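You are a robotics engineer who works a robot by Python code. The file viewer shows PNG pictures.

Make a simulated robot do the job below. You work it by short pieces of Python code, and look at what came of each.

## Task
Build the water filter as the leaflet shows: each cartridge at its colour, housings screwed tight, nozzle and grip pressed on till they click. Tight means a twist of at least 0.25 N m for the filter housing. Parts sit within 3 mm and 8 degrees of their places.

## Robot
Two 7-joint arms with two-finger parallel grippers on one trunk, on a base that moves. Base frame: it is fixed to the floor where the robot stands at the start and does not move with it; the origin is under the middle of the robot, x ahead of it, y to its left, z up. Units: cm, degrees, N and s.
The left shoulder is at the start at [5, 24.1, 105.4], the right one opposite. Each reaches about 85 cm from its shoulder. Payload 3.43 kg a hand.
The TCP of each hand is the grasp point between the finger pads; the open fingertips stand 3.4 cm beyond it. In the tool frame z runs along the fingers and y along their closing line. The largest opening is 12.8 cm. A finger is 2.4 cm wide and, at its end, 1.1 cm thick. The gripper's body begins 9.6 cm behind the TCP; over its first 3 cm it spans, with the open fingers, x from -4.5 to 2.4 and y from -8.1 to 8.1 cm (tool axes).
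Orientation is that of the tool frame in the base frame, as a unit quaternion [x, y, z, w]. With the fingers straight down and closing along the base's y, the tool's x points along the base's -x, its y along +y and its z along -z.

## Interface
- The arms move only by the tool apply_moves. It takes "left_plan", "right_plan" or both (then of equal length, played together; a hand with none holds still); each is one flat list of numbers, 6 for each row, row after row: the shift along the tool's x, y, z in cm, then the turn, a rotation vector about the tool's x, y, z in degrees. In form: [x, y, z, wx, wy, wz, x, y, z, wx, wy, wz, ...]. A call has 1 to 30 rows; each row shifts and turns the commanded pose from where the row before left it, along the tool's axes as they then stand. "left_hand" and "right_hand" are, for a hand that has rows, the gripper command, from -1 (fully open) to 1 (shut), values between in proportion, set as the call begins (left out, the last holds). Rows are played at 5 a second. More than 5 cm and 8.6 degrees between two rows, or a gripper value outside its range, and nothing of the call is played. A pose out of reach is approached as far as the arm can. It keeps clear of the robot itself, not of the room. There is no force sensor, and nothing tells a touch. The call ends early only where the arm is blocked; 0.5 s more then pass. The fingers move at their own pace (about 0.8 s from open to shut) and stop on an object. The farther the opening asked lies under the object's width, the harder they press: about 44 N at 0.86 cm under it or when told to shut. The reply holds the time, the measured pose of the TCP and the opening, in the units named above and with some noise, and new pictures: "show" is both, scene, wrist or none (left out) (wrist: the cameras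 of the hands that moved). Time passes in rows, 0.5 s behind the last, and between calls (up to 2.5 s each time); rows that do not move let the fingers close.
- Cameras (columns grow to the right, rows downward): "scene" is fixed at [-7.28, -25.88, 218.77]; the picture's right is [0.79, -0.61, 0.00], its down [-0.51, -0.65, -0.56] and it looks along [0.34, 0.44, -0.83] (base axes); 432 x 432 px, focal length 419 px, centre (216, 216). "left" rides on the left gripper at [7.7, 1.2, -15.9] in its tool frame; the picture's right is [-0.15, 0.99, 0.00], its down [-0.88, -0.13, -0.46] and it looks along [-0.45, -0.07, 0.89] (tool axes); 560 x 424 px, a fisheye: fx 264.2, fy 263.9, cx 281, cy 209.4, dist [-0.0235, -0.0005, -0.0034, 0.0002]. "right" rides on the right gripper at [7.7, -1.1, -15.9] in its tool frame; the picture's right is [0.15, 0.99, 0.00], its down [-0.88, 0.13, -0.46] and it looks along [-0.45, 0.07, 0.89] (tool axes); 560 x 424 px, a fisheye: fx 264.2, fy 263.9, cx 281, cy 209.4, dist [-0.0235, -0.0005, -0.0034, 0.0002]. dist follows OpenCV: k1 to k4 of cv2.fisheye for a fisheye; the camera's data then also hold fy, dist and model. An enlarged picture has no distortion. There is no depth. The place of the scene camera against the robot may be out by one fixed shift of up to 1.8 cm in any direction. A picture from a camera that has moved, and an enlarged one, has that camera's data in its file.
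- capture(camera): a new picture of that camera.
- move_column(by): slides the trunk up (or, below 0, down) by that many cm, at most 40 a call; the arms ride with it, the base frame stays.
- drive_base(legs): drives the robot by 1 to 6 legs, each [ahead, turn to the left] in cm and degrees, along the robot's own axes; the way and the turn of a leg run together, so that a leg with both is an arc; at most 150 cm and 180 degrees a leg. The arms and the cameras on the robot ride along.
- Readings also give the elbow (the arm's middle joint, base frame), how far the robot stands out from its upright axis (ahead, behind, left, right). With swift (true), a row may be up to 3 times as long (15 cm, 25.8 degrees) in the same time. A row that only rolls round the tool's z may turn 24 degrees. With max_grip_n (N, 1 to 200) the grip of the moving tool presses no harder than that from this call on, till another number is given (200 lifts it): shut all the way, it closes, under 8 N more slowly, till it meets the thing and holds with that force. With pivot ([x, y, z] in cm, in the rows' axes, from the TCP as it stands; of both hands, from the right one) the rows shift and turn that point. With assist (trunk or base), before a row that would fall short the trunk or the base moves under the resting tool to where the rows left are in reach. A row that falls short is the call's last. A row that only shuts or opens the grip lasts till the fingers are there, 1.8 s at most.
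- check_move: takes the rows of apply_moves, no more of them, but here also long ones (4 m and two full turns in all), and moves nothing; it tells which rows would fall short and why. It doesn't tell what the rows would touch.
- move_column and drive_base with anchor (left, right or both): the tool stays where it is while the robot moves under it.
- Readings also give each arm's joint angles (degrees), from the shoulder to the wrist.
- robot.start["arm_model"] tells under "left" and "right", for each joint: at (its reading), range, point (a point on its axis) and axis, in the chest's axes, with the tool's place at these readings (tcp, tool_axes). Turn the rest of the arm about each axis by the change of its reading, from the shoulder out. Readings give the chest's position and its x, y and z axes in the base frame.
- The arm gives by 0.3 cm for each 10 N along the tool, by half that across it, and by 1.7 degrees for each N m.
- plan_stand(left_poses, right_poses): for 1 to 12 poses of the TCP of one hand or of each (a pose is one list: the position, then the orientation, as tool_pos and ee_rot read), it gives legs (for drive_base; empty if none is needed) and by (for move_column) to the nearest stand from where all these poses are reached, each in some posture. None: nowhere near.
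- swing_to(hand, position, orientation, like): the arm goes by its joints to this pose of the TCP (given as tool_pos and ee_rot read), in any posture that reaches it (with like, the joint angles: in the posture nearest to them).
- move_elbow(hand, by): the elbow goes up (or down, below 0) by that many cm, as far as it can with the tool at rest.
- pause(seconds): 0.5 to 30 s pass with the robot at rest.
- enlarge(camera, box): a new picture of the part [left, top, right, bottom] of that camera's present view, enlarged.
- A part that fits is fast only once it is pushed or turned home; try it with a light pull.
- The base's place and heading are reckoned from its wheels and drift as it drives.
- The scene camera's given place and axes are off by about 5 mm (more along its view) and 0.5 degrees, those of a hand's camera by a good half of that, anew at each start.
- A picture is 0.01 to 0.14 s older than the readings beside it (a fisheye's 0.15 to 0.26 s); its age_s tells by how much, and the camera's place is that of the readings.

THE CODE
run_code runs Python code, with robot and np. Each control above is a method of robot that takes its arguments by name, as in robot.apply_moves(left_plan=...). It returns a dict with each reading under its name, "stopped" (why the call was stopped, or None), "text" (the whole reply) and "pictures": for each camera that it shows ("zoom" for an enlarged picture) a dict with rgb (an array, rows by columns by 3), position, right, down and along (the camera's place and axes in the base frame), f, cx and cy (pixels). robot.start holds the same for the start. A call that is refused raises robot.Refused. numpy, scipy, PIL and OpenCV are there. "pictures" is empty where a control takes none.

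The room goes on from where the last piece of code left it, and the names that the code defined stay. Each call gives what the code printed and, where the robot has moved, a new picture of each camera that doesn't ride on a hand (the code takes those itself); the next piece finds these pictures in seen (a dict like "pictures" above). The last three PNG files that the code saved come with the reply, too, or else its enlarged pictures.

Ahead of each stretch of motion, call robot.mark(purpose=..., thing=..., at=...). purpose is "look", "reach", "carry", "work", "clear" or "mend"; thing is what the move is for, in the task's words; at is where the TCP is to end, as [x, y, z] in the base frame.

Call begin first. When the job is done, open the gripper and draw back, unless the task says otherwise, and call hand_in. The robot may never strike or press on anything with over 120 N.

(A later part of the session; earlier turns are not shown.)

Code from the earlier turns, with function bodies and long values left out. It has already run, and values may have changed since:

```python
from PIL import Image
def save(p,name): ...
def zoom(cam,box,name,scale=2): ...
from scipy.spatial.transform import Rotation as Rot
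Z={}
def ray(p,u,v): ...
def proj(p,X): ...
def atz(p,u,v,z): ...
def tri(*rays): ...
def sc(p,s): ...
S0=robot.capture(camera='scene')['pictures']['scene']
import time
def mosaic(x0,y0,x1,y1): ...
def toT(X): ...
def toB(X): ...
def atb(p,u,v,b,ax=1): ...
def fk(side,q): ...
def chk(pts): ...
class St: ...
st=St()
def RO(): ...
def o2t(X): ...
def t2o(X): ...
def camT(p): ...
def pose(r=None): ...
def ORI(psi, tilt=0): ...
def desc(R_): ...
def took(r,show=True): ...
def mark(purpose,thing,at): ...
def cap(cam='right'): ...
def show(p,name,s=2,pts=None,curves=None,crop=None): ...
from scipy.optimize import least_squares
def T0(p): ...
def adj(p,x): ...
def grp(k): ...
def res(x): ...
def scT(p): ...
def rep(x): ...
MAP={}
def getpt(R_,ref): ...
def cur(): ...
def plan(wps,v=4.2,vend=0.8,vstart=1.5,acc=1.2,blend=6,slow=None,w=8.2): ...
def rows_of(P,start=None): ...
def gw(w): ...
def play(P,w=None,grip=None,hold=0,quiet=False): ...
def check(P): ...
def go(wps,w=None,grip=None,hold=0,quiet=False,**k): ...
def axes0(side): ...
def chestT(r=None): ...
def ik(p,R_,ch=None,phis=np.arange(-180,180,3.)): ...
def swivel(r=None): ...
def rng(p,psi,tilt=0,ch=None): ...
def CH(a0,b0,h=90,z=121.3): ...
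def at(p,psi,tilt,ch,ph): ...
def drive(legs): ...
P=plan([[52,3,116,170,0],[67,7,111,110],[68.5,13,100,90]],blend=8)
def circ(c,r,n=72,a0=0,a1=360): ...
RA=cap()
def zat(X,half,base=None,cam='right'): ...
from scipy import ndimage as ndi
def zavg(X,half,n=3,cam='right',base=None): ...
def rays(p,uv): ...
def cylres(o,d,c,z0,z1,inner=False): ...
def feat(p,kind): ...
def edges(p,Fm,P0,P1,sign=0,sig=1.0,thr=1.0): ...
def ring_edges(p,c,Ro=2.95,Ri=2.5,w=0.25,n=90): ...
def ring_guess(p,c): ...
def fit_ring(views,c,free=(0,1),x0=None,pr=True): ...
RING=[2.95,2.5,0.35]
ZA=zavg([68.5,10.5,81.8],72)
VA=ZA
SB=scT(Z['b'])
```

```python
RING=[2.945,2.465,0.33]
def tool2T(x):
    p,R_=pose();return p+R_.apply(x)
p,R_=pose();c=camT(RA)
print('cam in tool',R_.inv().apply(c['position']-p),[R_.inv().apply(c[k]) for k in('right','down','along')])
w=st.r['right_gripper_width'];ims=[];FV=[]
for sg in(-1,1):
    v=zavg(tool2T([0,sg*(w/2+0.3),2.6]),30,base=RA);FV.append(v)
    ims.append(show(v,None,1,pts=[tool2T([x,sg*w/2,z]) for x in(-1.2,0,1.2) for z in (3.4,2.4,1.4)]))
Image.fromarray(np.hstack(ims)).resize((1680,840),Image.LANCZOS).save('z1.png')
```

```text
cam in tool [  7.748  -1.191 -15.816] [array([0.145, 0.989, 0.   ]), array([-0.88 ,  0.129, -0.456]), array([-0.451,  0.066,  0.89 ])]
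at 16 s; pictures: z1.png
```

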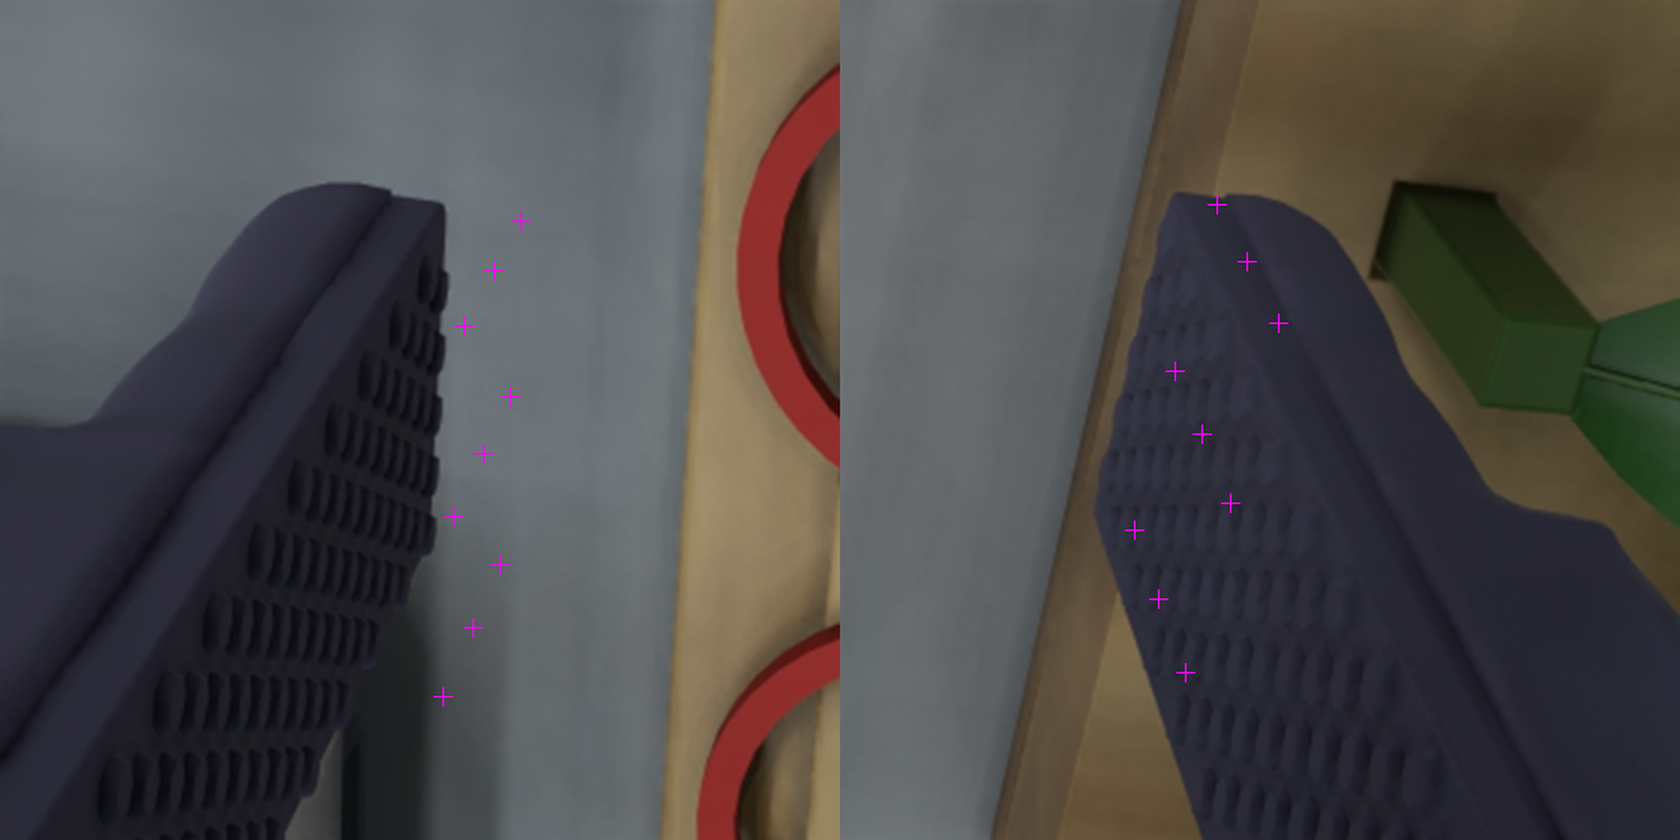

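```python
def camTool(pT):
    p,R_=pose();q=dict(pT);q['position']=R_.inv().apply(pT['position']-p)
    for k in('right','down','along'):q[k]=R_.inv().apply(pT[k])
    return q
ct=camTool(camT(RA))
def atp(p,u,v,val,ax):
    o,d=ray(p,u,v);return o+d*(val-o[ax])/d[ax]
ims=[];SV=[]
for u,v in[(219,527),(357,558),(752,601),(872,599)]:
    X=atp(sc(ct,2),u,v,2.4,0);print(X)
    vv=camTool(zavg(tool2T(X),18,base=RA));SV.append(vv);ims.append(np.clip(vv['rgb'].astype(float)*3,0,255).astype(np.uint8))
Image.fromarray(np.vstack([np.hstack(ims[:2]),np.hstack(ims[2:])])).save('z1.png')
fl,fr=[sc(camTool(v),1.5) for v in FV]
print(atp(fl,445,203,3.4,2),atp(fr,1176-840,192,3.4,2),atp(fl,433,553,3.4,2),atp(fr,1095-840,512,3.4,2),atp(fl,391,191,3.4,2),atp(fr,1226-840,195,3.4,2))
```

```text
[  2.4    -5.825 -10.513]
[  2.4    -3.389 -10.509]
[  2.4     2.525 -10.555]
[  2.4     4.97  -10.544]
[ 1.247 -4.511  3.4  ] [1.244 3.738 3.4  ] [-1.182 -4.474  3.4  ] [-1.099  3.728  3.4  ] [ 1.276 -4.852  3.4  ] [1.271 4.065 3.4  ]
at 16 s; pictures: z1.png
```

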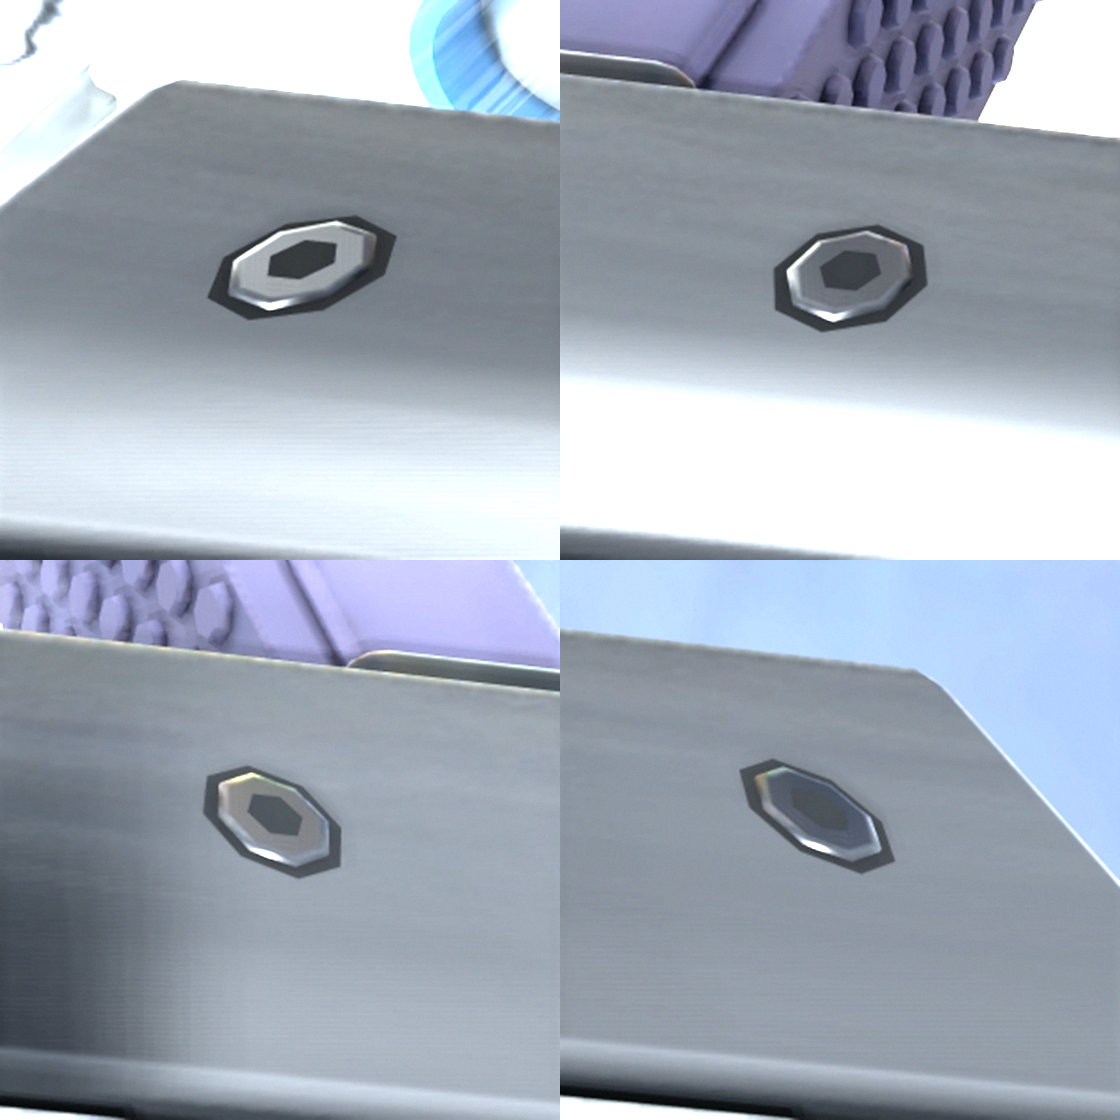

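```python
NT=np.array([7.72,-1.1,-15.85]);NR=np.array([[0.1477,0.989,0.0006],[-0.8803,0.1318,-0.4556],[-0.4507,0.0668,0.8902]]).T  # columns right,down,along in tool
u_,_,vt=np.linalg.svd(NR);NR=u_@vt
CAL=np.array([-0.03,0.35,0,0,0,0.])  # shift (tool axes), turn (deg, tool axes)
def toolOf(p):   # tool pose (table frame) from a raw right-camera picture
    c=camT(p);M=np.stack([c['right'],c['down'],c['along']],1);Rt=Rot.from_matrix(M@NR.T);return c['position']-Rt.apply(NT),Rt
def camC(p,cal=None,tp=None):
    cal=CAL if cal is None else cal;t,Rt=tp or toolOf(p);q=dict(p);q['position']=t+Rt.apply(NT+cal[:3])
    M=Rt.as_matrix()@Rot.from_rotvec(np.radians(cal[3:])).as_matrix()@NR
    q['right'],q['down'],q['along']=M.T;q['tp']=(t,Rt);return q
def zav(X,half,n=2,base=None):
    b=camC(base or cap());u,v=proj(b,X);box=[int(round(u-half)),int(round(v-half)),int(round(u+half)),int(round(v+half))]
    dx=max(0,-box[0])-max(0,box[2]-560);dy=max(0,-box[1])-max(0,box[3]-424);box=[box[0]+dx,box[1]+dy,box[2]+dx,box[3]+dy]
    ps=[robot.enlarge(camera='right',box=box)['pictures']['zoom'] for _ in range(n)]
    q=dict(ps[0]);q['rgb']=np.mean([p['rgb'] for p in ps],0).round().astype(np.uint8);return camC(q)
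def status(p=None):
    t,Rt=toolOf(p or cap());c=cur();m=pose()
    print('camtool',t,'-cmd',t-c[0],np.degrees((Rt*c[1].inv()).as_rotvec()),' read-cmd',m[0]-c[0],np.degrees((m[1]*c[1].inv()).as_rotvec()))
status(RA)
VA=zav([68,12,81.8],72,base=RA)
x=fit_ring([VA],ring_guess(VA,[68,16.3,81.8]))
mark('reach','seal ring',[x[0],x[1],84.6])
go([[x[0],x[1],92],[x[0],x[1],87.6]],w=7.4,blend=4)
```

```text
camtool [68.424 13.19  99.971] -cmd [-0.076  0.19  -0.029] [-0.178  0.14  -0.562]  read-cmd [ 0.028  0.173 -0.   ] [-0.146  0.177 -0.388]
ring [68.104 16.324 81.8    2.945  2.465  0.33 ] n 180 mad 0.0058
t 17.4 stop None | tcp [68.111 16.292 87.5  ] psi 90.18 zaxis(deg) [0.015 0.161] w 7.45 | q [101.9, 69.9, -127.4, 71.5, -76.9, 66.6, -2.6] elbow [ 64.897 -11.153 122.52 ] | base [ 12.021 -28.069] 90.2 chest [ 12.277 -28.476 121.07 ]
   rows 5 err [ 0.006 -0.032 -0.1  ] [ 0.161 -0.016  0.184]
at 17 s; pictures: scene, 089_zoom.png, 090_zoom.png
```

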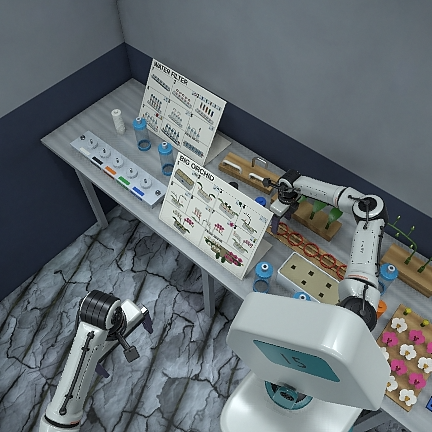

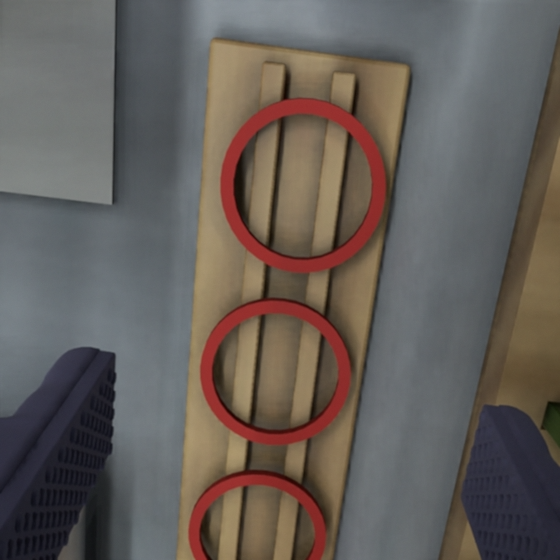

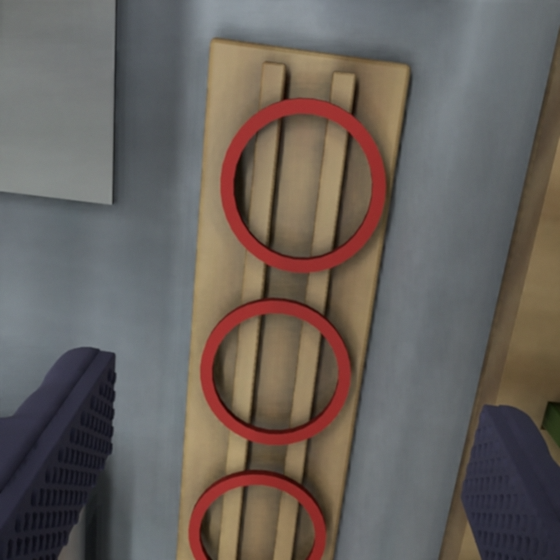

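```python
RB=cap();status(RB)
VB=zav(x[:3],66,base=RB)
xb=fit_ring([VB],ring_guess(VB,x[:3]),(0,1,3,4,5))
xb=fit_ring([VB],xb[:3],(0,1,2))
xa=fit_ring([VA],x[:3],(0,1,2))
xab=fit_ring([VA,VB],xb[:3],(0,1,2,3,4,5))
show(VB,'z1.png',2,curves=[circ(xab[:3],xab[3]),circ(xab[:3],xab[4])]);show(camC(RB),'right.png',2)
```

```text
camtool [68.064 16.44  87.459] -cmd [-0.04   0.116 -0.141] [0.226 0.038 0.019]  read-cmd [ 0.006 -0.032 -0.1  ] [ 0.161 -0.016  0.184]
ring [68.169 16.095 81.8    2.955  2.492  0.492] n 180 mad 0.0039
ring [68.163 16.153 81.903  2.945  2.465  0.33 ] n 180 mad 0.008
ring [68.103 16.333 81.867  2.945  2.465  0.33 ] n 180 mad 0.0049
ring [68.128 16.425 82.685  2.841  2.397  0.472] n 360 mad 0.011
at 17 s; pictures: z1.png, right.png
```

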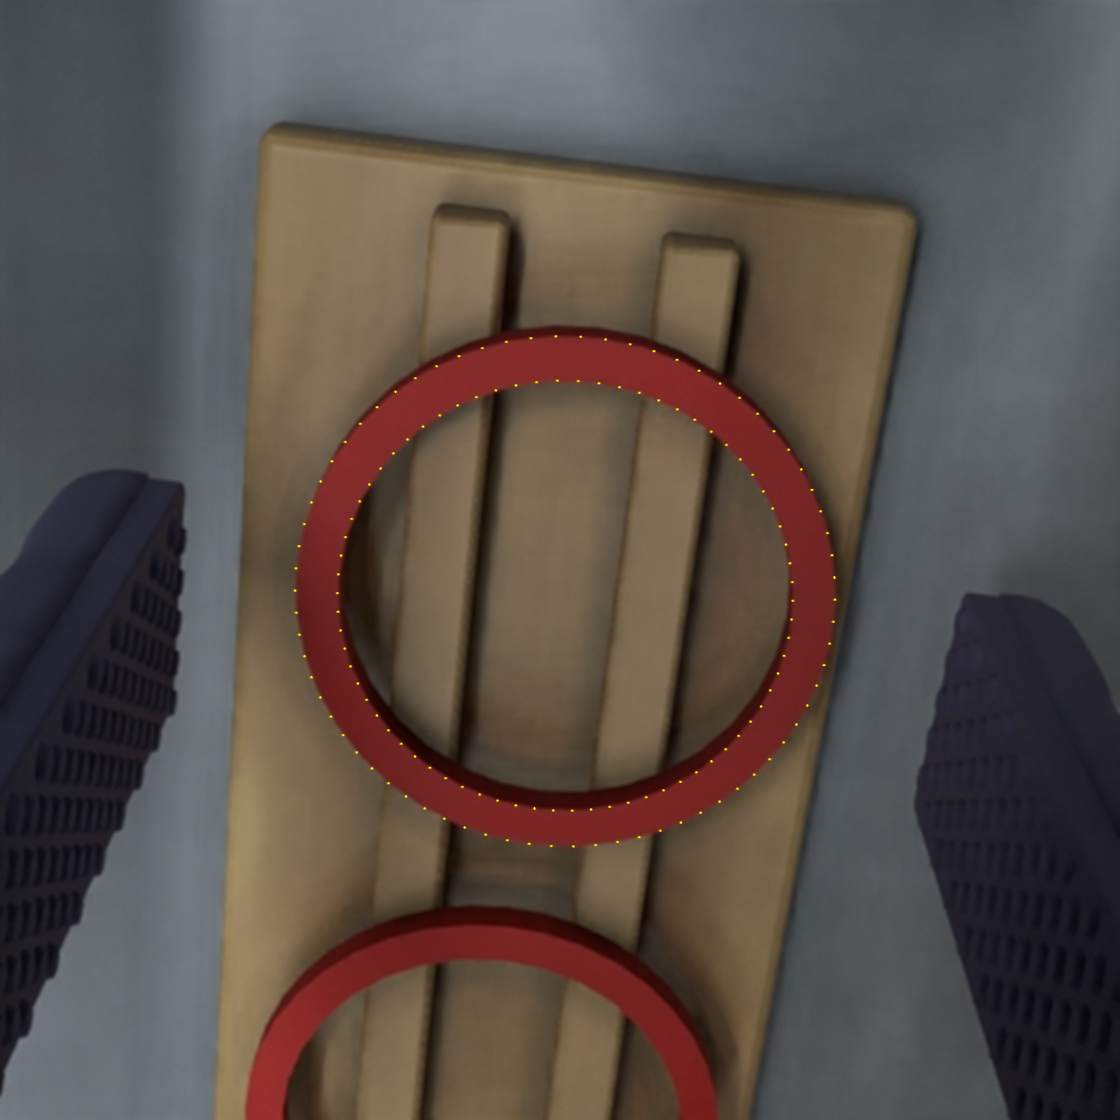

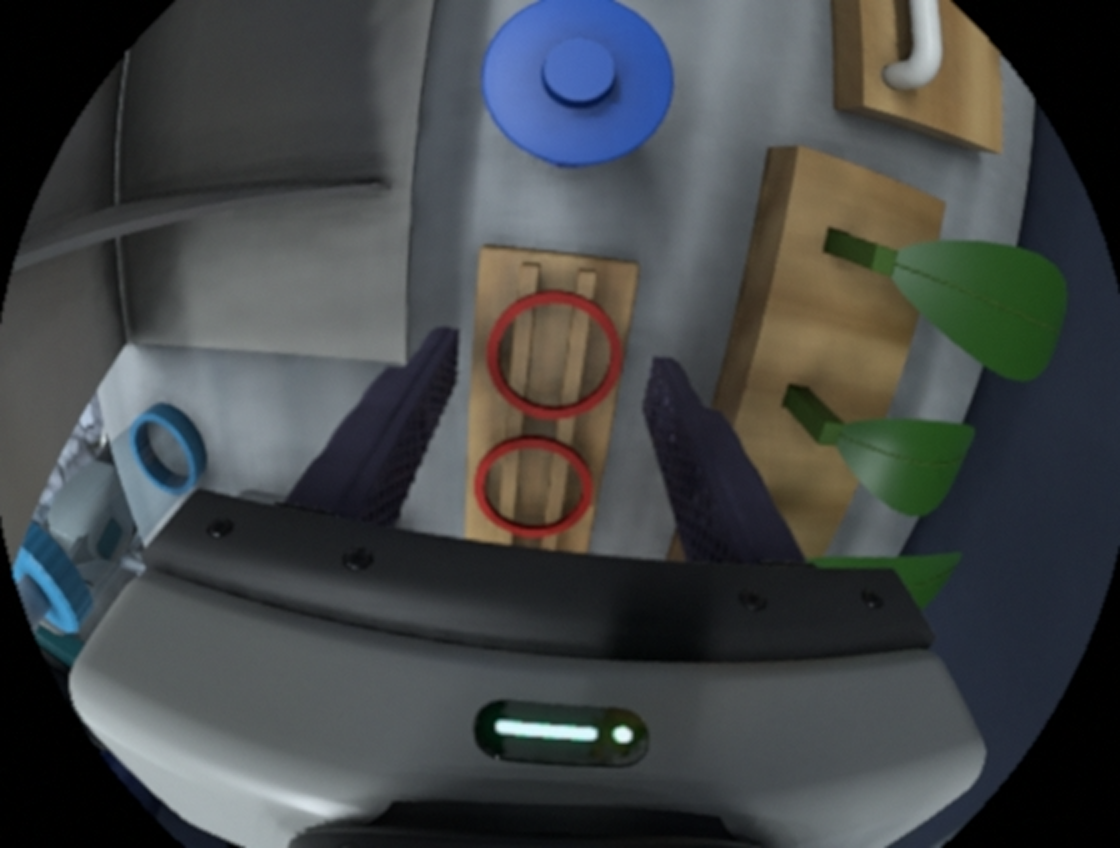

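```python
for i in range(3):
    time.sleep(0.7)
    r=robot.capture(camera='right');RB2=r['pictures']['right'];print(r['text'],RB2['age_s']);status(RB2)
    VB2=zav(x[:3],66,base=RB2,n=1);xb=fit_ring([VB2],xb[:3],(0,1,3,4,5))
show(VB2,'z1.png',0.5)
```

```text
taken 0.239
camtool [68.064 16.44  87.459] -cmd [-0.04   0.116 -0.141] [0.226 0.038 0.019]  read-cmd [ 0.006 -0.032 -0.1  ] [ 0.161 -0.016  0.184]
ring [68.165 16.133 81.903  2.941  2.48   0.489] n 180 mad 0.0038
taken 0.239
camtool [68.064 16.44  87.459] -cmd [-0.04   0.116 -0.141] [0.226 0.038 0.019]  read-cmd [ 0.006 -0.032 -0.1  ] [ 0.161 -0.016  0.184]
ring [68.165 16.133 81.903  2.941  2.48   0.488] n 180 mad 0.0038
taken 0.239
camtool [68.064 16.44  87.459] -cmd [-0.04   0.116 -0.141] [0.226 0.038 0.019]  read-cmd [ 0.006 -0.032 -0.1  ] [ 0.161 -0.016  0.184]
ring [68.165 16.133 81.903  2.941  2.48   0.491] n 180 mad 0.0038
at 17 s; pictures: z1.png
```

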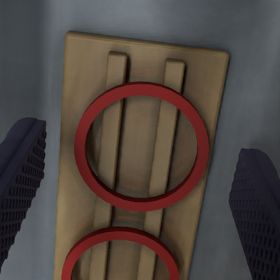

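```python
took(robot.pause(seconds=0.5))
RB2=cap();status(RB2)
VB2=zav(x[:3],66,base=RB2,n=1);xb=fit_ring([VB2],[68.16,16.13,81.9],(0,1,3,4,5))
show(VB2,'z1.png',0.5)
```

```text
t 17.9 stop None | tcp [68.111 16.292 87.52 ] psi 90.18 zaxis(deg) [0.015 0.161] w 7.45 | q [102.0, 69.9, -127.4, 71.6, -76.9, 66.7, -2.6] elbow [ 64.897 -11.153 122.52 ] | base [ 12.021 -28.069] 90.2 chest [ 12.279 -28.467 121.07 ]
camtool [68.064 16.442 87.488] -cmd [-0.04   0.118 -0.112] [0.233 0.036 0.013]  read-cmd [ 0.006 -0.032 -0.08 ] [ 0.161 -0.016  0.184]
ring [68.147 16.149 81.9    2.944  2.483  0.492] n 180 mad 0.0035
at 18 s; pictures: scene, z1.png
```

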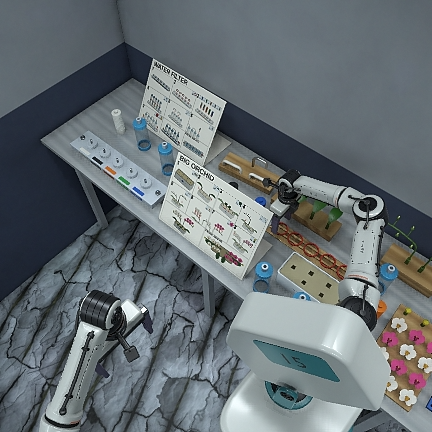

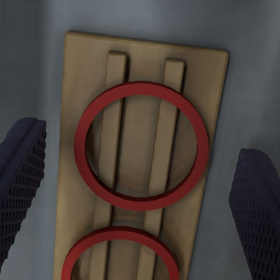

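```python
RING=[2.944,2.483,0.49]
go([[68.17,16.1,84.6]],v=1.5,vend=0.6,vstart=1.0)
def shut(n,w=0):
    c=cur();return play([(c[0],c[1],st.psi)],w=w,grip=n)
shut(15)
RC=cap();status(RC)
VC=zav([68.15,16.1,81.9],66,base=RC,n=1);xc=fit_ring([VC],[68.15,16.1,81.9],(0,1,2))
t,Rt=VC['tp'];print('ring in tool',Rt.inv().apply(xc[:3]-t))
show(VC,'z1.png',2,curves=[circ(xc[:3],xc[3]),circ(xc[:3],xc[4])])
```

```text
t 18.9 stop None | tcp [68.298 16.153 84.56 ] psi 90.18 zaxis(deg) [-0.073  0.088] w 7.45 | q [96.9, 68.5, -127.3, 69.5, -75.4, 62.3, -3.6] elbow [ 64.679 -10.498 121.35 ] | base [ 12.021 -28.069] 90.2 chest [ 12.281 -28.457 121.07 ]
   rows 3 err [ 0.128  0.053 -0.04 ] [0.089 0.073 0.184]
t 20.7 stop None | tcp [68.307 16.151 84.55 ] psi 90.18 zaxis(deg) [-0.073  0.088] w 5.79 | q [96.9, 68.4, -127.3, 69.4, -75.4, 62.3, -3.6] elbow [ 64.679 -10.498 121.35 ] | base [ 12.021 -28.069] 90.2 chest [ 12.279 -28.467 121.07 ]
   rows 1 err [ 0.137  0.051 -0.05 ] [0.089 0.073 0.184]
camtool [68.194 16.246 84.51 ] -cmd [ 0.024  0.146 -0.09 ] [0.139 0.088 0.046]  read-cmd [ 0.137  0.051 -0.05 ] [0.089 0.073 0.184]
ring [68.257 16.174 82.048  2.944  2.483  0.49 ] n 180 mad 0.0049
ring in tool [-0.079  0.066  2.462]
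at 21 s; pictures: scene, z1.png
```

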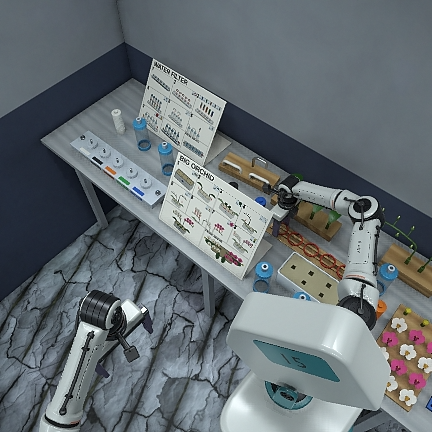

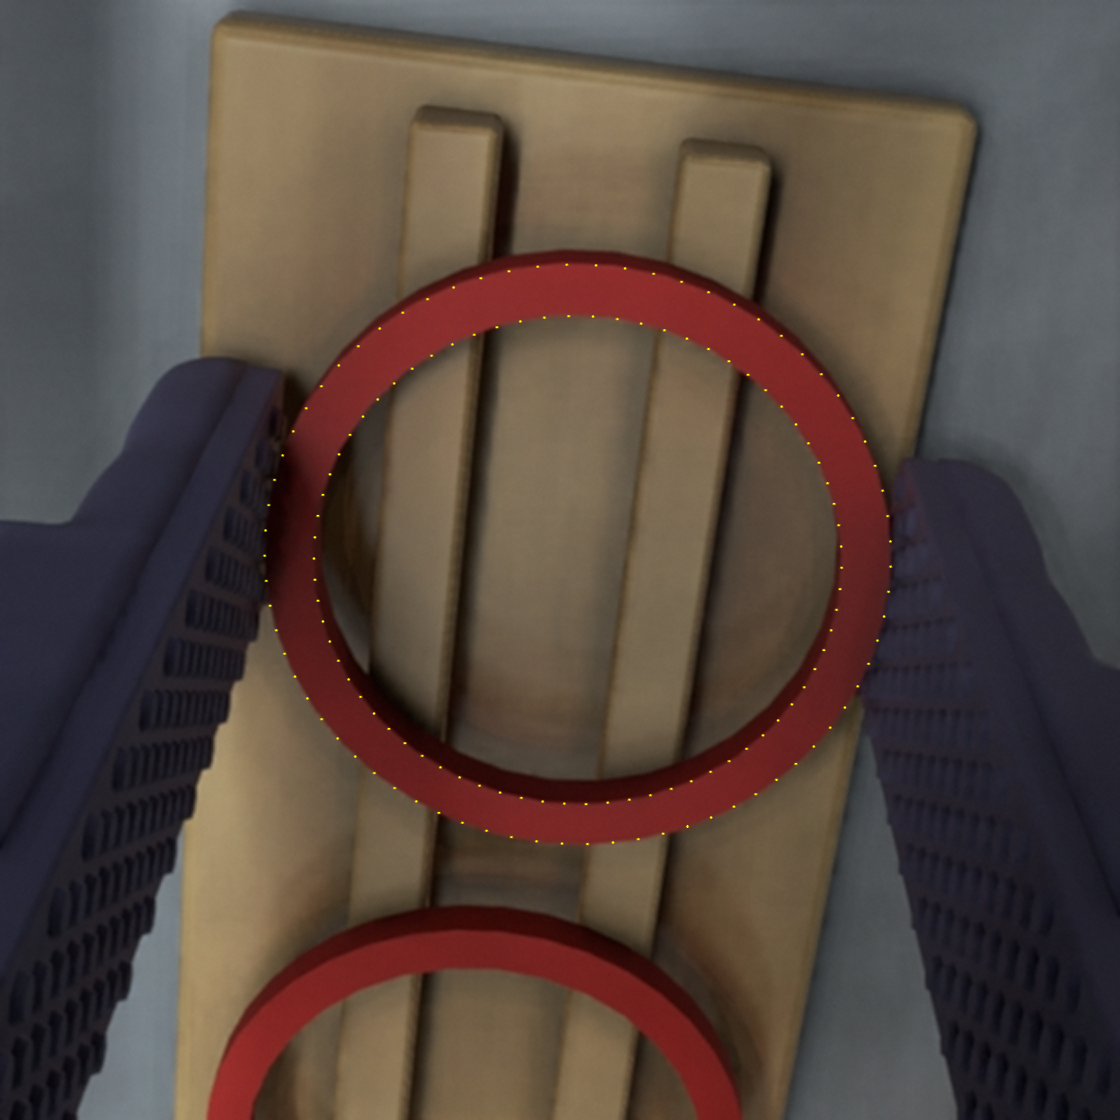

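```python
st.t=np.array([0.35,-1.35,0]);st.cmd=(st.cmd[0]+st.t,st.cmd[1])   # tie the odometry to the map
mark('carry','seal ring',[48.9,102.9,87])
P=plan([[68.5,14.7,100],[68,12,114],[52,14,114],[46,15,108]],blend=[5,7,5]);check(P);play(P)
c=chestT()[0];print(c)
drive([[102.9-44.5-c[1],0]])
```

```text
15 rows: every row is in reach
t 24.2 stop None | tcp [ 46.068  14.923 107.81 ] psi 90.18 zaxis(deg) [0.088 0.073] w 5.75 | q [118.3, 61.0, -108.5, 100.8, -75.7, 93.8, 38.1] elbow [ 62.957  -9.995 128.8  ] | base [ 12.371 -29.419] 90.2 chest [ 12.72  -29.824 121.48 ]
   rows 15 err [ 0.068 -0.077 -0.19 ] [ 0.073 -0.089  0.184]
[ 12.72  -29.824 121.48 ]
t 28.9 stop None | tcp [ 45.844 102.239 107.93 ] psi 89.93 zaxis(deg) [-0.161  0.016] w 5.75 | q [118.3, 60.9, -108.4, 100.6, -75.6, 93.9, 37.9] elbow [ 62.811  77.459 128.97 ] | base [12.312 57.386] 89.9 chest [ 12.429  57.465 121.56 ]
at 29 s; pictures: scene
```

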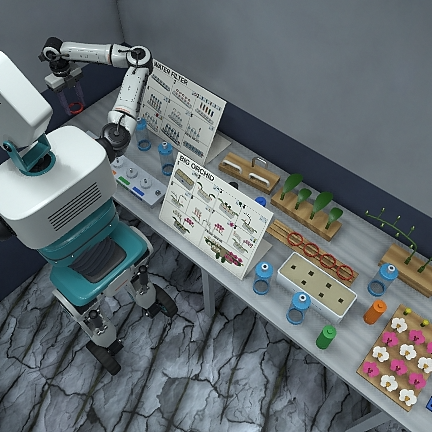

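```python
RD=cap();status(RD)
BOSS=[np.array([48.87,102.93-8.53*i,84.5]) for i in range(5)]
show(camC(RD),'right.png',2,curves=[circ(b,2.4) for b in BOSS])
VD=zav([48.9,100,84.5],80,base=RD,n=1);show(VD,'z1.png',2)
```

```text
camtool [ 45.843 102.436 108.072] -cmd [-0.001  0.197  0.142] [ 0.111 -0.108 -0.041]  read-cmd [0. 0. 0.] [0. 0. 0.]
at 29 s; pictures: right.png, z1.png
```

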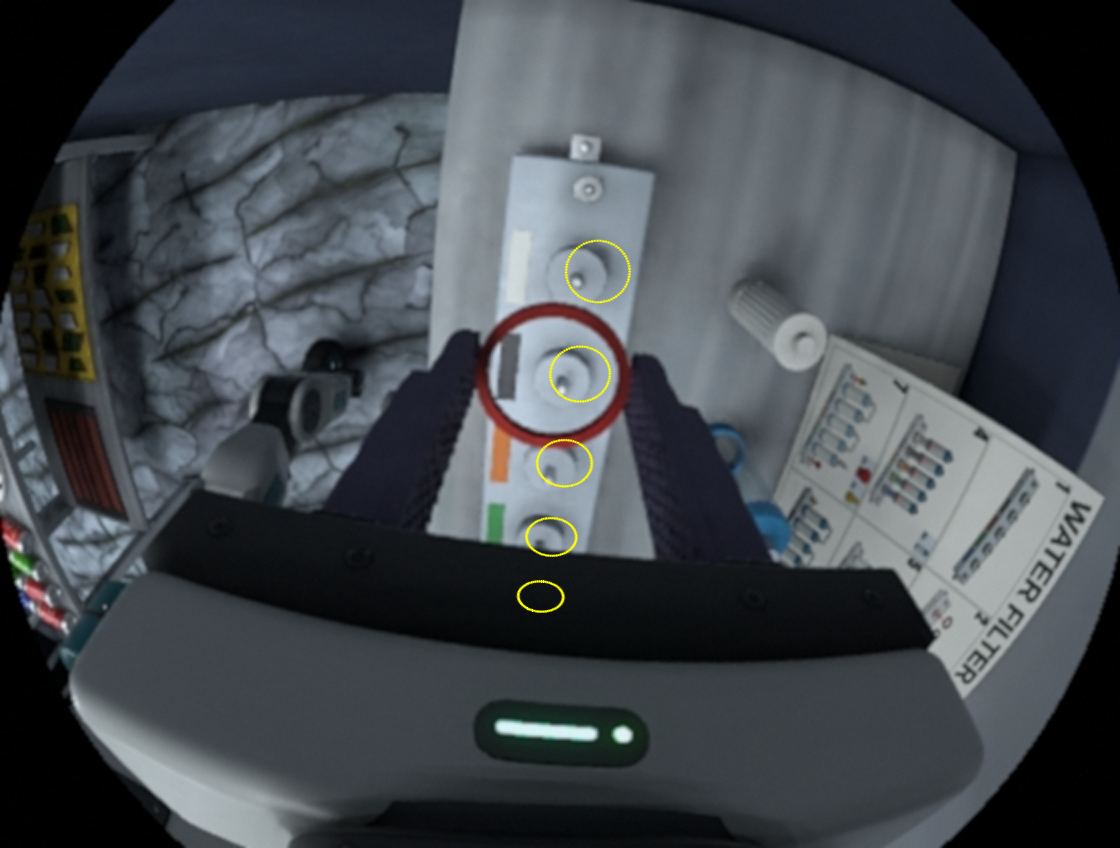

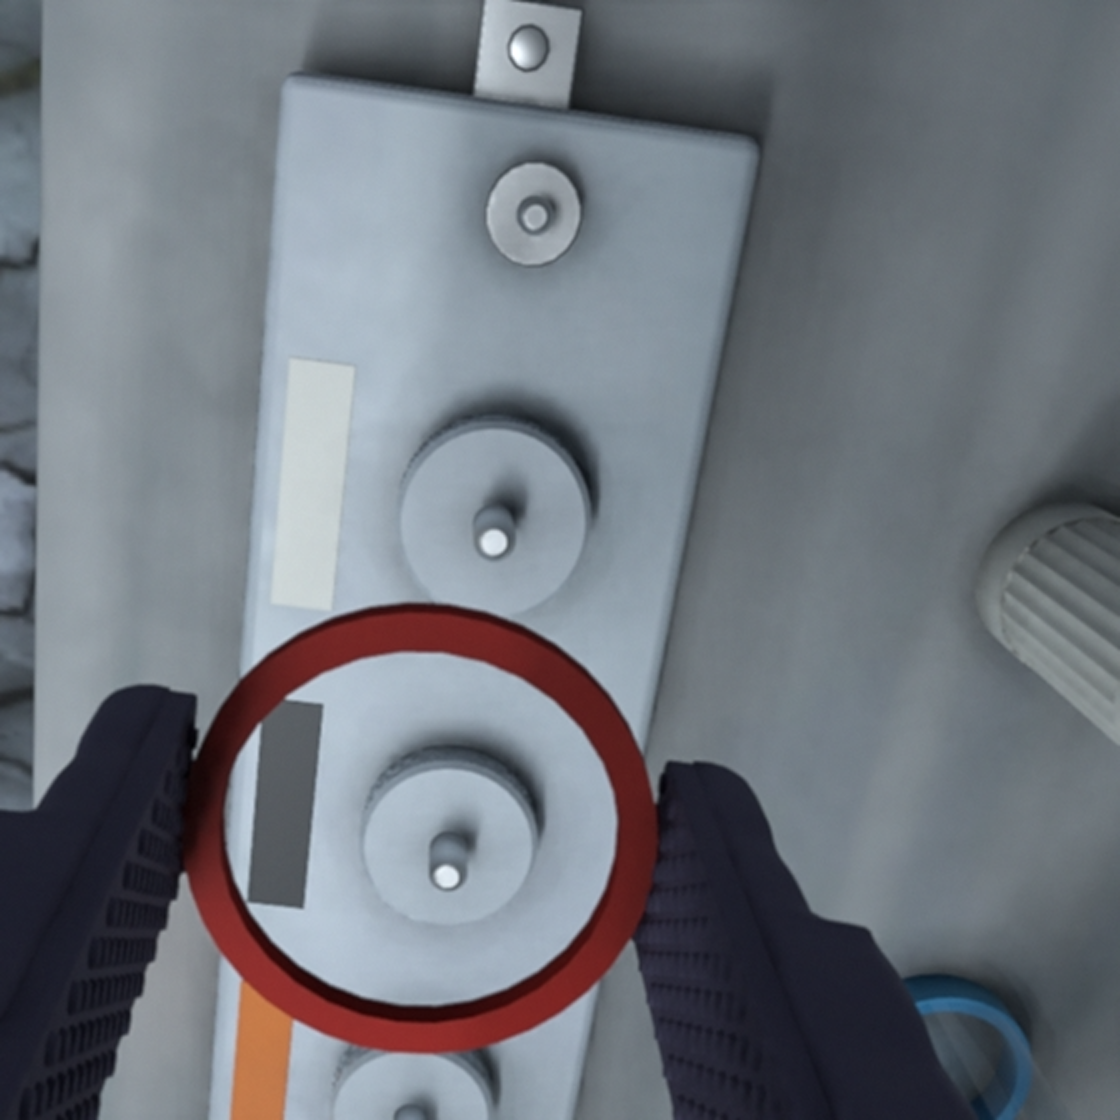

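```python
def fit_circle(views,c,r,kind='lum',sign=0,w=0.2,free=(0,1),h=0,inner=False,arc=(0,360),n=72,pr=True,thr=1.0,it=3,sig=1.0):
    """circle of radius r at height c[2] (h>0: outline of a cylinder hanging h below it)"""
    x=np.r_[c,r,h].astype(float);free=list(free);Fs=[feat(p,kind) for p in views]
    for k in range(it):
        ww=w if k==0 else max(w*0.5,min(w,0.08));E=[]
        for p,Fm in zip(views,Fs):
            C0=circ(x[:3],x[3]-ww,n,*arc);C1=circ(x[:3],x[3]+ww,n,*arc)
            if h:
                nr=C1-C0;tw=(p['position']-x[:3]);tw[2]=0;low=(nr@tw>0)!=inner;C0[low,2]-=x[4];C1[low,2]-=x[4]
            e=edges(p,Fm,C0,C1,sign,sig=sig,thr=thr);E.append((p,rays(p,e[:,:2]),e))
        def f(y):
            x[free]=y;return np.concatenate([cylres(p['position'],d,x,x[2]-x[4],x[2],inner)-x[3] for p,d,_ in E])
        s=least_squares(f,x[free].copy(),loss='cauchy',f_scale=0.015);rr=f(s.x)
    if pr: print('circle',x,'n',len(rr),'mad',np.median(np.abs(rr)).round(4),'in',(np.abs(rr)<0.03).mean().round(2))
    return x.copy()
V2=sc(VD,2)
for u,v in[(493,541),(446,875)]:
    fit_circle([VD],atz(V2,u,v,86.5),0.33,sign=-1,w=0.15,free=(0,1,3))
for u,v in[(494,522),(450,840)]:
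    fit_circle([VD],atz(V2,u,v,84.5),2.25,sign=0,w=0.15,free=(0,1,3))
fit_circle([VD],atz(V2,534,214,83.6),1.1,sign=0,w=0.15,free=(0,1,3))
fit_circle([VD],atz(V2,535,215,85),0.25,sign=-1,w=0.1,free=(0,1,3))
print([atz(V2,u,v,83) for u,v in[(290,358),(354,366),(331,611),(271,604),(322,704),(304,908),(249,902)]])
cT=scT(sc(Z['c'],2))
print([atz(cT,u,v,83) for u,v in[(122,248),(147,232),(221,289),(197,306),(255,313),(333,372),(310,389),(230,330)]])
print([atz(cT,u,v,86.5) for u,v in[(224,170),(335,251),(451,335),(570,422),(694,512)]])
def held_ring(base=None):
    base=base or cap();c=camC(base);t,Rt=c['tp'];X=t+Rt.apply([-0.08,0.05,2.5]);v=zav(X,60,base=base,n=1)
    x=fit_ring([v],X,(0,1,2),pr=False);return Rt.inv().apply(x[:3]-t),v,x
hr,v,_=held_ring(RD);print('ring in tool',hr);show(v,'z1.png',1,curves=[circ(_[:3],_[3]),circ(_[:3],_[4])])
```

```text
circle [ 47.357 102.178  86.5     0.295   0.   ] n 72 mad 0.0034 in 1.0
circle [47.517 93.652 86.5    0.301  0.   ] n 72 mad 0.0068 in 1.0
circle [ 47.39  102.164  84.5     2.237   0.   ] n 72 mad 0.0018 in 0.88
circle [47.547 93.732 84.5    2.347  0.   ] n 70 mad 0.0107 in 0.77
circle [ 47.24  109.022  83.6     1.052   0.   ] n 72 mad 0.0078 in 1.0
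circle [ 47.211 109.011  85.      0.25    0.   ] n 72 mad 0.008 in 1.0
[array([ 42.007, 105.062,  83.   ]), array([ 43.554, 105.107,  83.   ]), array([43.682, 99.091, 83.   ]), array([42.131, 99.046, 83.   ]), array([43.729, 96.579, 83.   ]), array([43.889, 90.565, 83.   ]), array([42.336, 90.524, 83.   ])]
[array([ 43.484, 106.076,  83.   ]), array([ 45.018, 105.981,  83.   ]), array([ 44.981, 100.065,  83.   ]), array([ 43.455, 100.087,  83.   ]), array([45.059, 97.508, 83.   ]), array([45.067, 91.539, 83.   ]), array([43.598, 91.552, 83.   ]), array([43.508, 97.577, 83.   ])]
[array([ 48.781, 103.057,  86.5  ]), array([48.83 , 94.577, 86.5  ]), array([48.907, 86.051, 86.5  ]), array([48.948, 77.568, 86.5  ]), array([49.016, 69.071, 86.5  ])]
ring in tool [-0.066  0.07   2.437]
at 29 s; pictures: z1.png
```

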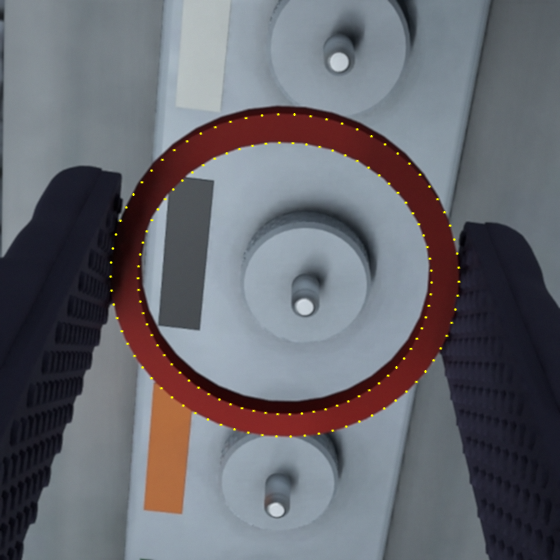

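```python
def retie(meas,mapp,dth=0):
    """turn the table frame by dth (deg: how far the table appears turned) and shift so that meas -> mapp"""
    Rz=Rot.from_euler('z',-dth,degrees=True);sh=np.array(mapp,float)-Rz.apply(meas);sh[2]=0
    st.th+=np.radians(dth);st.t=Rz.apply(st.t)+sh
    if st.cmd is not None: st.cmd=(Rz.apply(st.cmd[0])+sh,Rz*st.cmd[1])
    st.psi-=dth
BOSS=[np.array([48.8+0.05*i,103.05-8.5*i,84.5]) for i in range(5)]
retie([47.37,102.17,84.5],BOSS[0],1.06-0.34)
VD=camC(VD);print(fit_circle([VD],BOSS[0],2.24,w=0.1,free=(0,1,3)),cur()[0],desc(cur()[1]))
off=ORI(90).apply(hr);tg=BOSS[0]-off;print(tg)
mark('carry','seal ring',[tg[0],tg[1],86.6])
go([[tg[0],tg[1],96,90,0],[tg[0],tg[1],88.4]],blend=5,hold=1)
RE=cap();status(RE);hr,VE,xr=held_ring(RE);print(hr)
xb=fit_circle([VE],BOSS[0],2.24,w=0.15,free=(0,1,3));xp=fit_circle([VE],BOSS[0]+[0,0,2],0.3,sign=-1,w=0.2,free=(0,1,3))
show(VE,'z1.png',2,curves=[circ(xr[:3],xr[4]),circ(xb[:3],xb[3]),circ(xp[:3],xp[3],24)])
```

```text
circle [ 48.8  103.05  84.5    2.24   0.  ] n 0 mad nan in nan
[ 48.8  103.05  84.5    2.24   0.  ] [ 47.275 103.138 107.93 ] psi 89.21 zaxis(deg) [-0.161  0.018]
[ 48.73  103.116  86.937]
t 30.6 stop None | tcp [ 48.939 103.229  88.33 ] psi 89.79 zaxis(deg) [0.089 0.072] w 5.75 | q [96.4, 61.2, -116.5, 99.6, -90.3, 68.8, 37.1] elbow [ 64.316  79.752 122.89 ] | base [13.178 58.741] 89.2 chest [ 13.36   58.928 121.78 ]
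   rows 8 err [ 0.209  0.113 -0.07 ] [ 0.072 -0.089 -0.213]
camtool [ 48.817 103.273  88.399] -cmd [ 0.087  0.156 -0.001] [ 0.001  0.024 -0.232]  read-cmd [ 0.209  0.113 -0.07 ] [ 0.072 -0.089 -0.213]
[-0.059  0.069  2.429]
circle [ 48.84  103.122  84.5     2.206   0.   ] n 72 mad 0.0036 in 0.79
circle [ 48.82  103.177  86.5     0.288   0.   ] n 72 mad 0.0032 in 1.0
at 31 s; pictures: scene, z1.png
```

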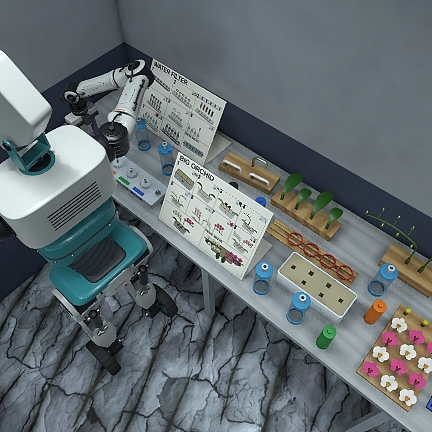

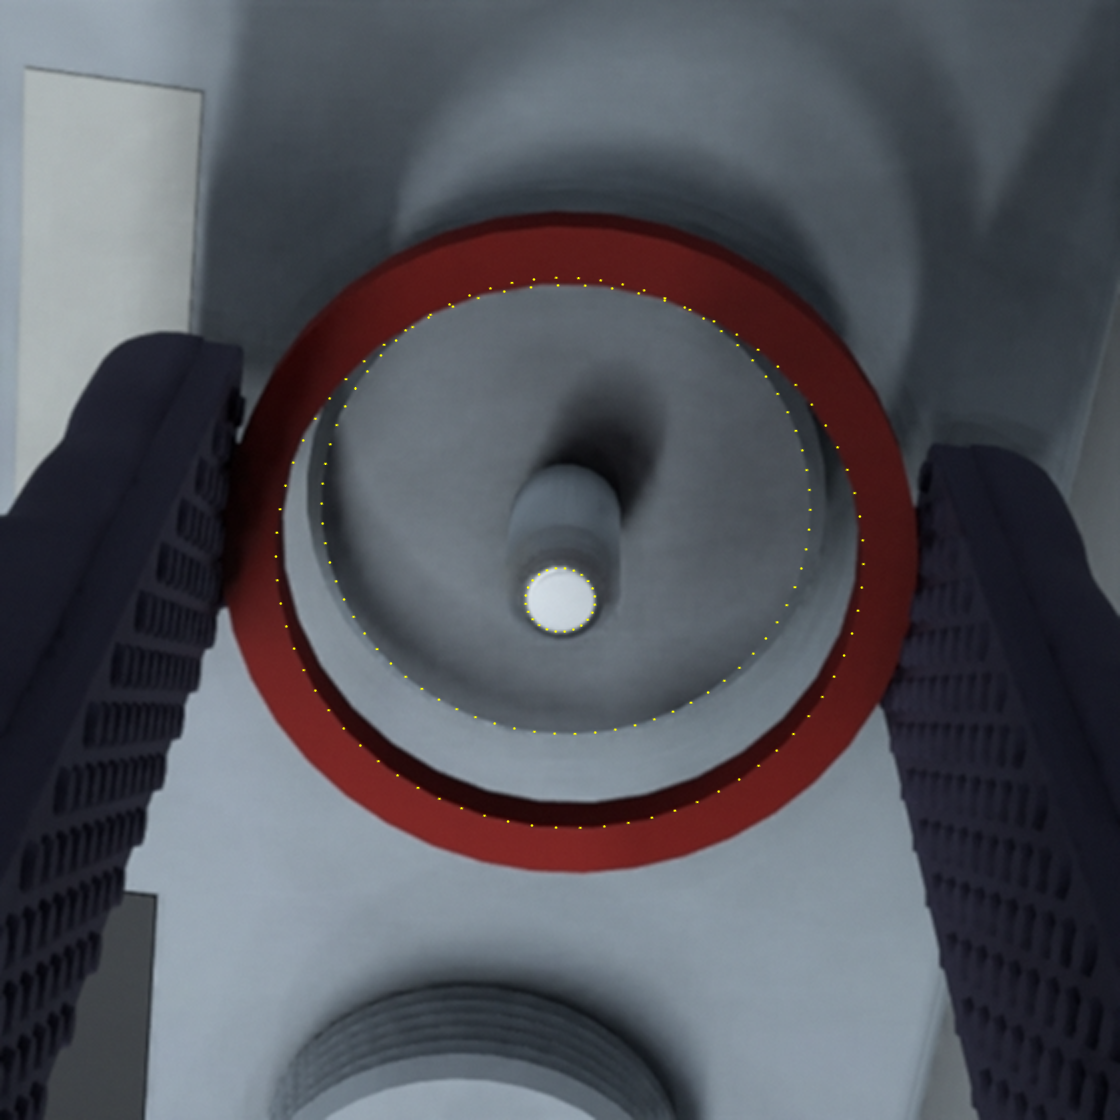

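```python
def camC(p,cal=None,tp=None):
    p=p.get('raw',p)|{'rgb':p['rgb']};cal=CAL if cal is None else cal;t,Rt=tp or toolOf(p);q=dict(p);q['position']=t+Rt.apply(NT+cal[:3])
    M=Rt.as_matrix()@Rot.from_rotvec(np.radians(cal[3:])).as_matrix()@NR
    q['right'],q['down'],q['along']=M.T;q['tp']=(t,Rt);q['raw']=p;return q
xb=fit_circle([VE],[48.84,103.12,84.5],2.21,w=0.08,free=(0,1,3),arc=(150,390))
VF=zav([47,98.5,84],80,base=RE,n=1)
x2=fit_circle([VF],BOSS[1]+[0.04,0.07,0],2.21,w=0.12,free=(0,1,3))
x2p=fit_circle([VF],BOSS[1]+[0.04,0.12,2],0.29,w=0.25,sign=-1,free=(0,1,3))
show(VF,'z1.png',2,curves=[circ(x2[:3],x2[3]),circ(x2p[:3],x2p[3],24)])
E2=sc(VE,2);print([atz(E2,u,v,83) for u,v in[(204,92),(24,67),(157,896)]])
```

```text
circle [ 48.84  103.125  84.5     2.206   0.   ] n 71 mad 0.0023 in 0.93
circle [48.912 94.662 84.5    2.206  0.   ] n 48 mad 0.0019 in 0.96
circle [48.89 94.67 86.5   0.29  0.  ] n 0 mad nan in nan
[array([ 45.143, 106.091,  83.   ]), array([ 43.543, 106.079,  83.   ]), array([45.202, 97.648, 83.   ])]
at 31 s; pictures: z1.png
```

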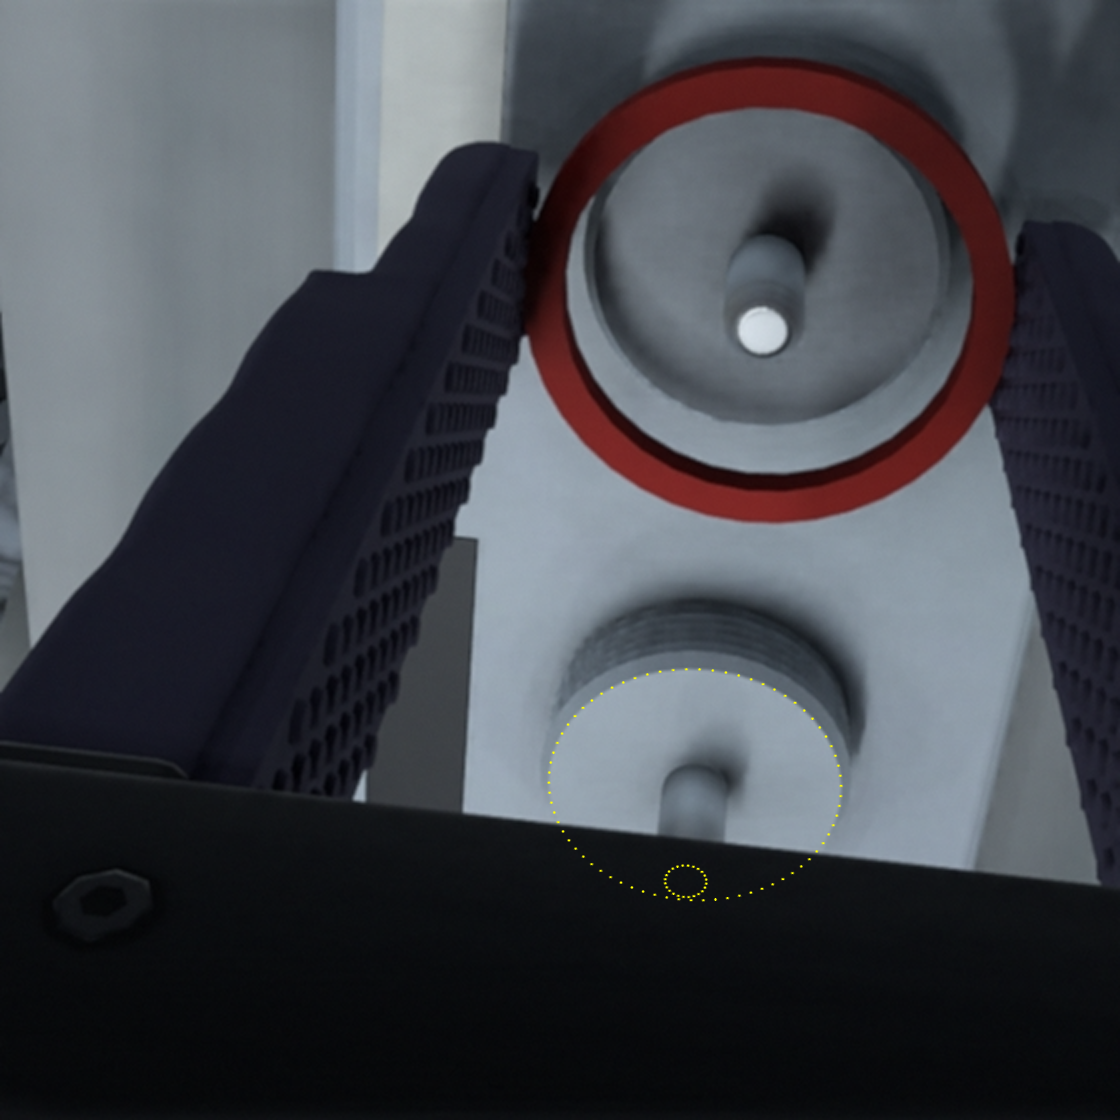

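```python
c=cur()[0];d=np.array([-0.04,-0.15,0])
go([c+d+[0,0,-0.5],c+d+[0,0,-1.95]],v=0.6,vend=0.4,vstart=0.5,blend=0.3,hold=1)
RF=cap();status(RF);hr2,VG,xr=held_ring(RF);print(hr,hr2)
xb=fit_circle([VG],[48.845,103.09,84.41],2.216,w=0.1,free=(0,1,3));print(xr[:3]-xb[:3])
show(VG,'z1.png',2,curves=[circ(xr[:3],xr[4]),circ(xb[:3],xb[3])])
```

```text
t 31.8 stop None | tcp [ 48.905 103.165  86.53 ] psi 89.79 zaxis(deg) [-0.072  0.089] w 5.75 | q [94.1, 60.6, -117.0, 98.8, -91.7, 66.4, 37.5] elbow [ 64.094  79.962 122.19 ] | base [13.178 58.741] 89.2 chest [ 13.35  58.93 121.78]
   rows 5 err [0.215 0.199 0.08 ] [ 0.089  0.072 -0.213]
camtool [ 48.651 102.987  86.477] -cmd [-0.039  0.021  0.027] [ 0.022 -0.015 -0.262]  read-cmd [0.215 0.199 0.08 ] [ 0.089  0.072 -0.213]
[-0.059  0.069  2.429] [-0.064  0.068  2.431]
circle [ 48.733 102.977  84.41    2.256   0.   ] n 72 mad 0.0123 in 0.71
[-0.014 -0.054 -0.363]
at 32 s; pictures: scene, z1.png
```

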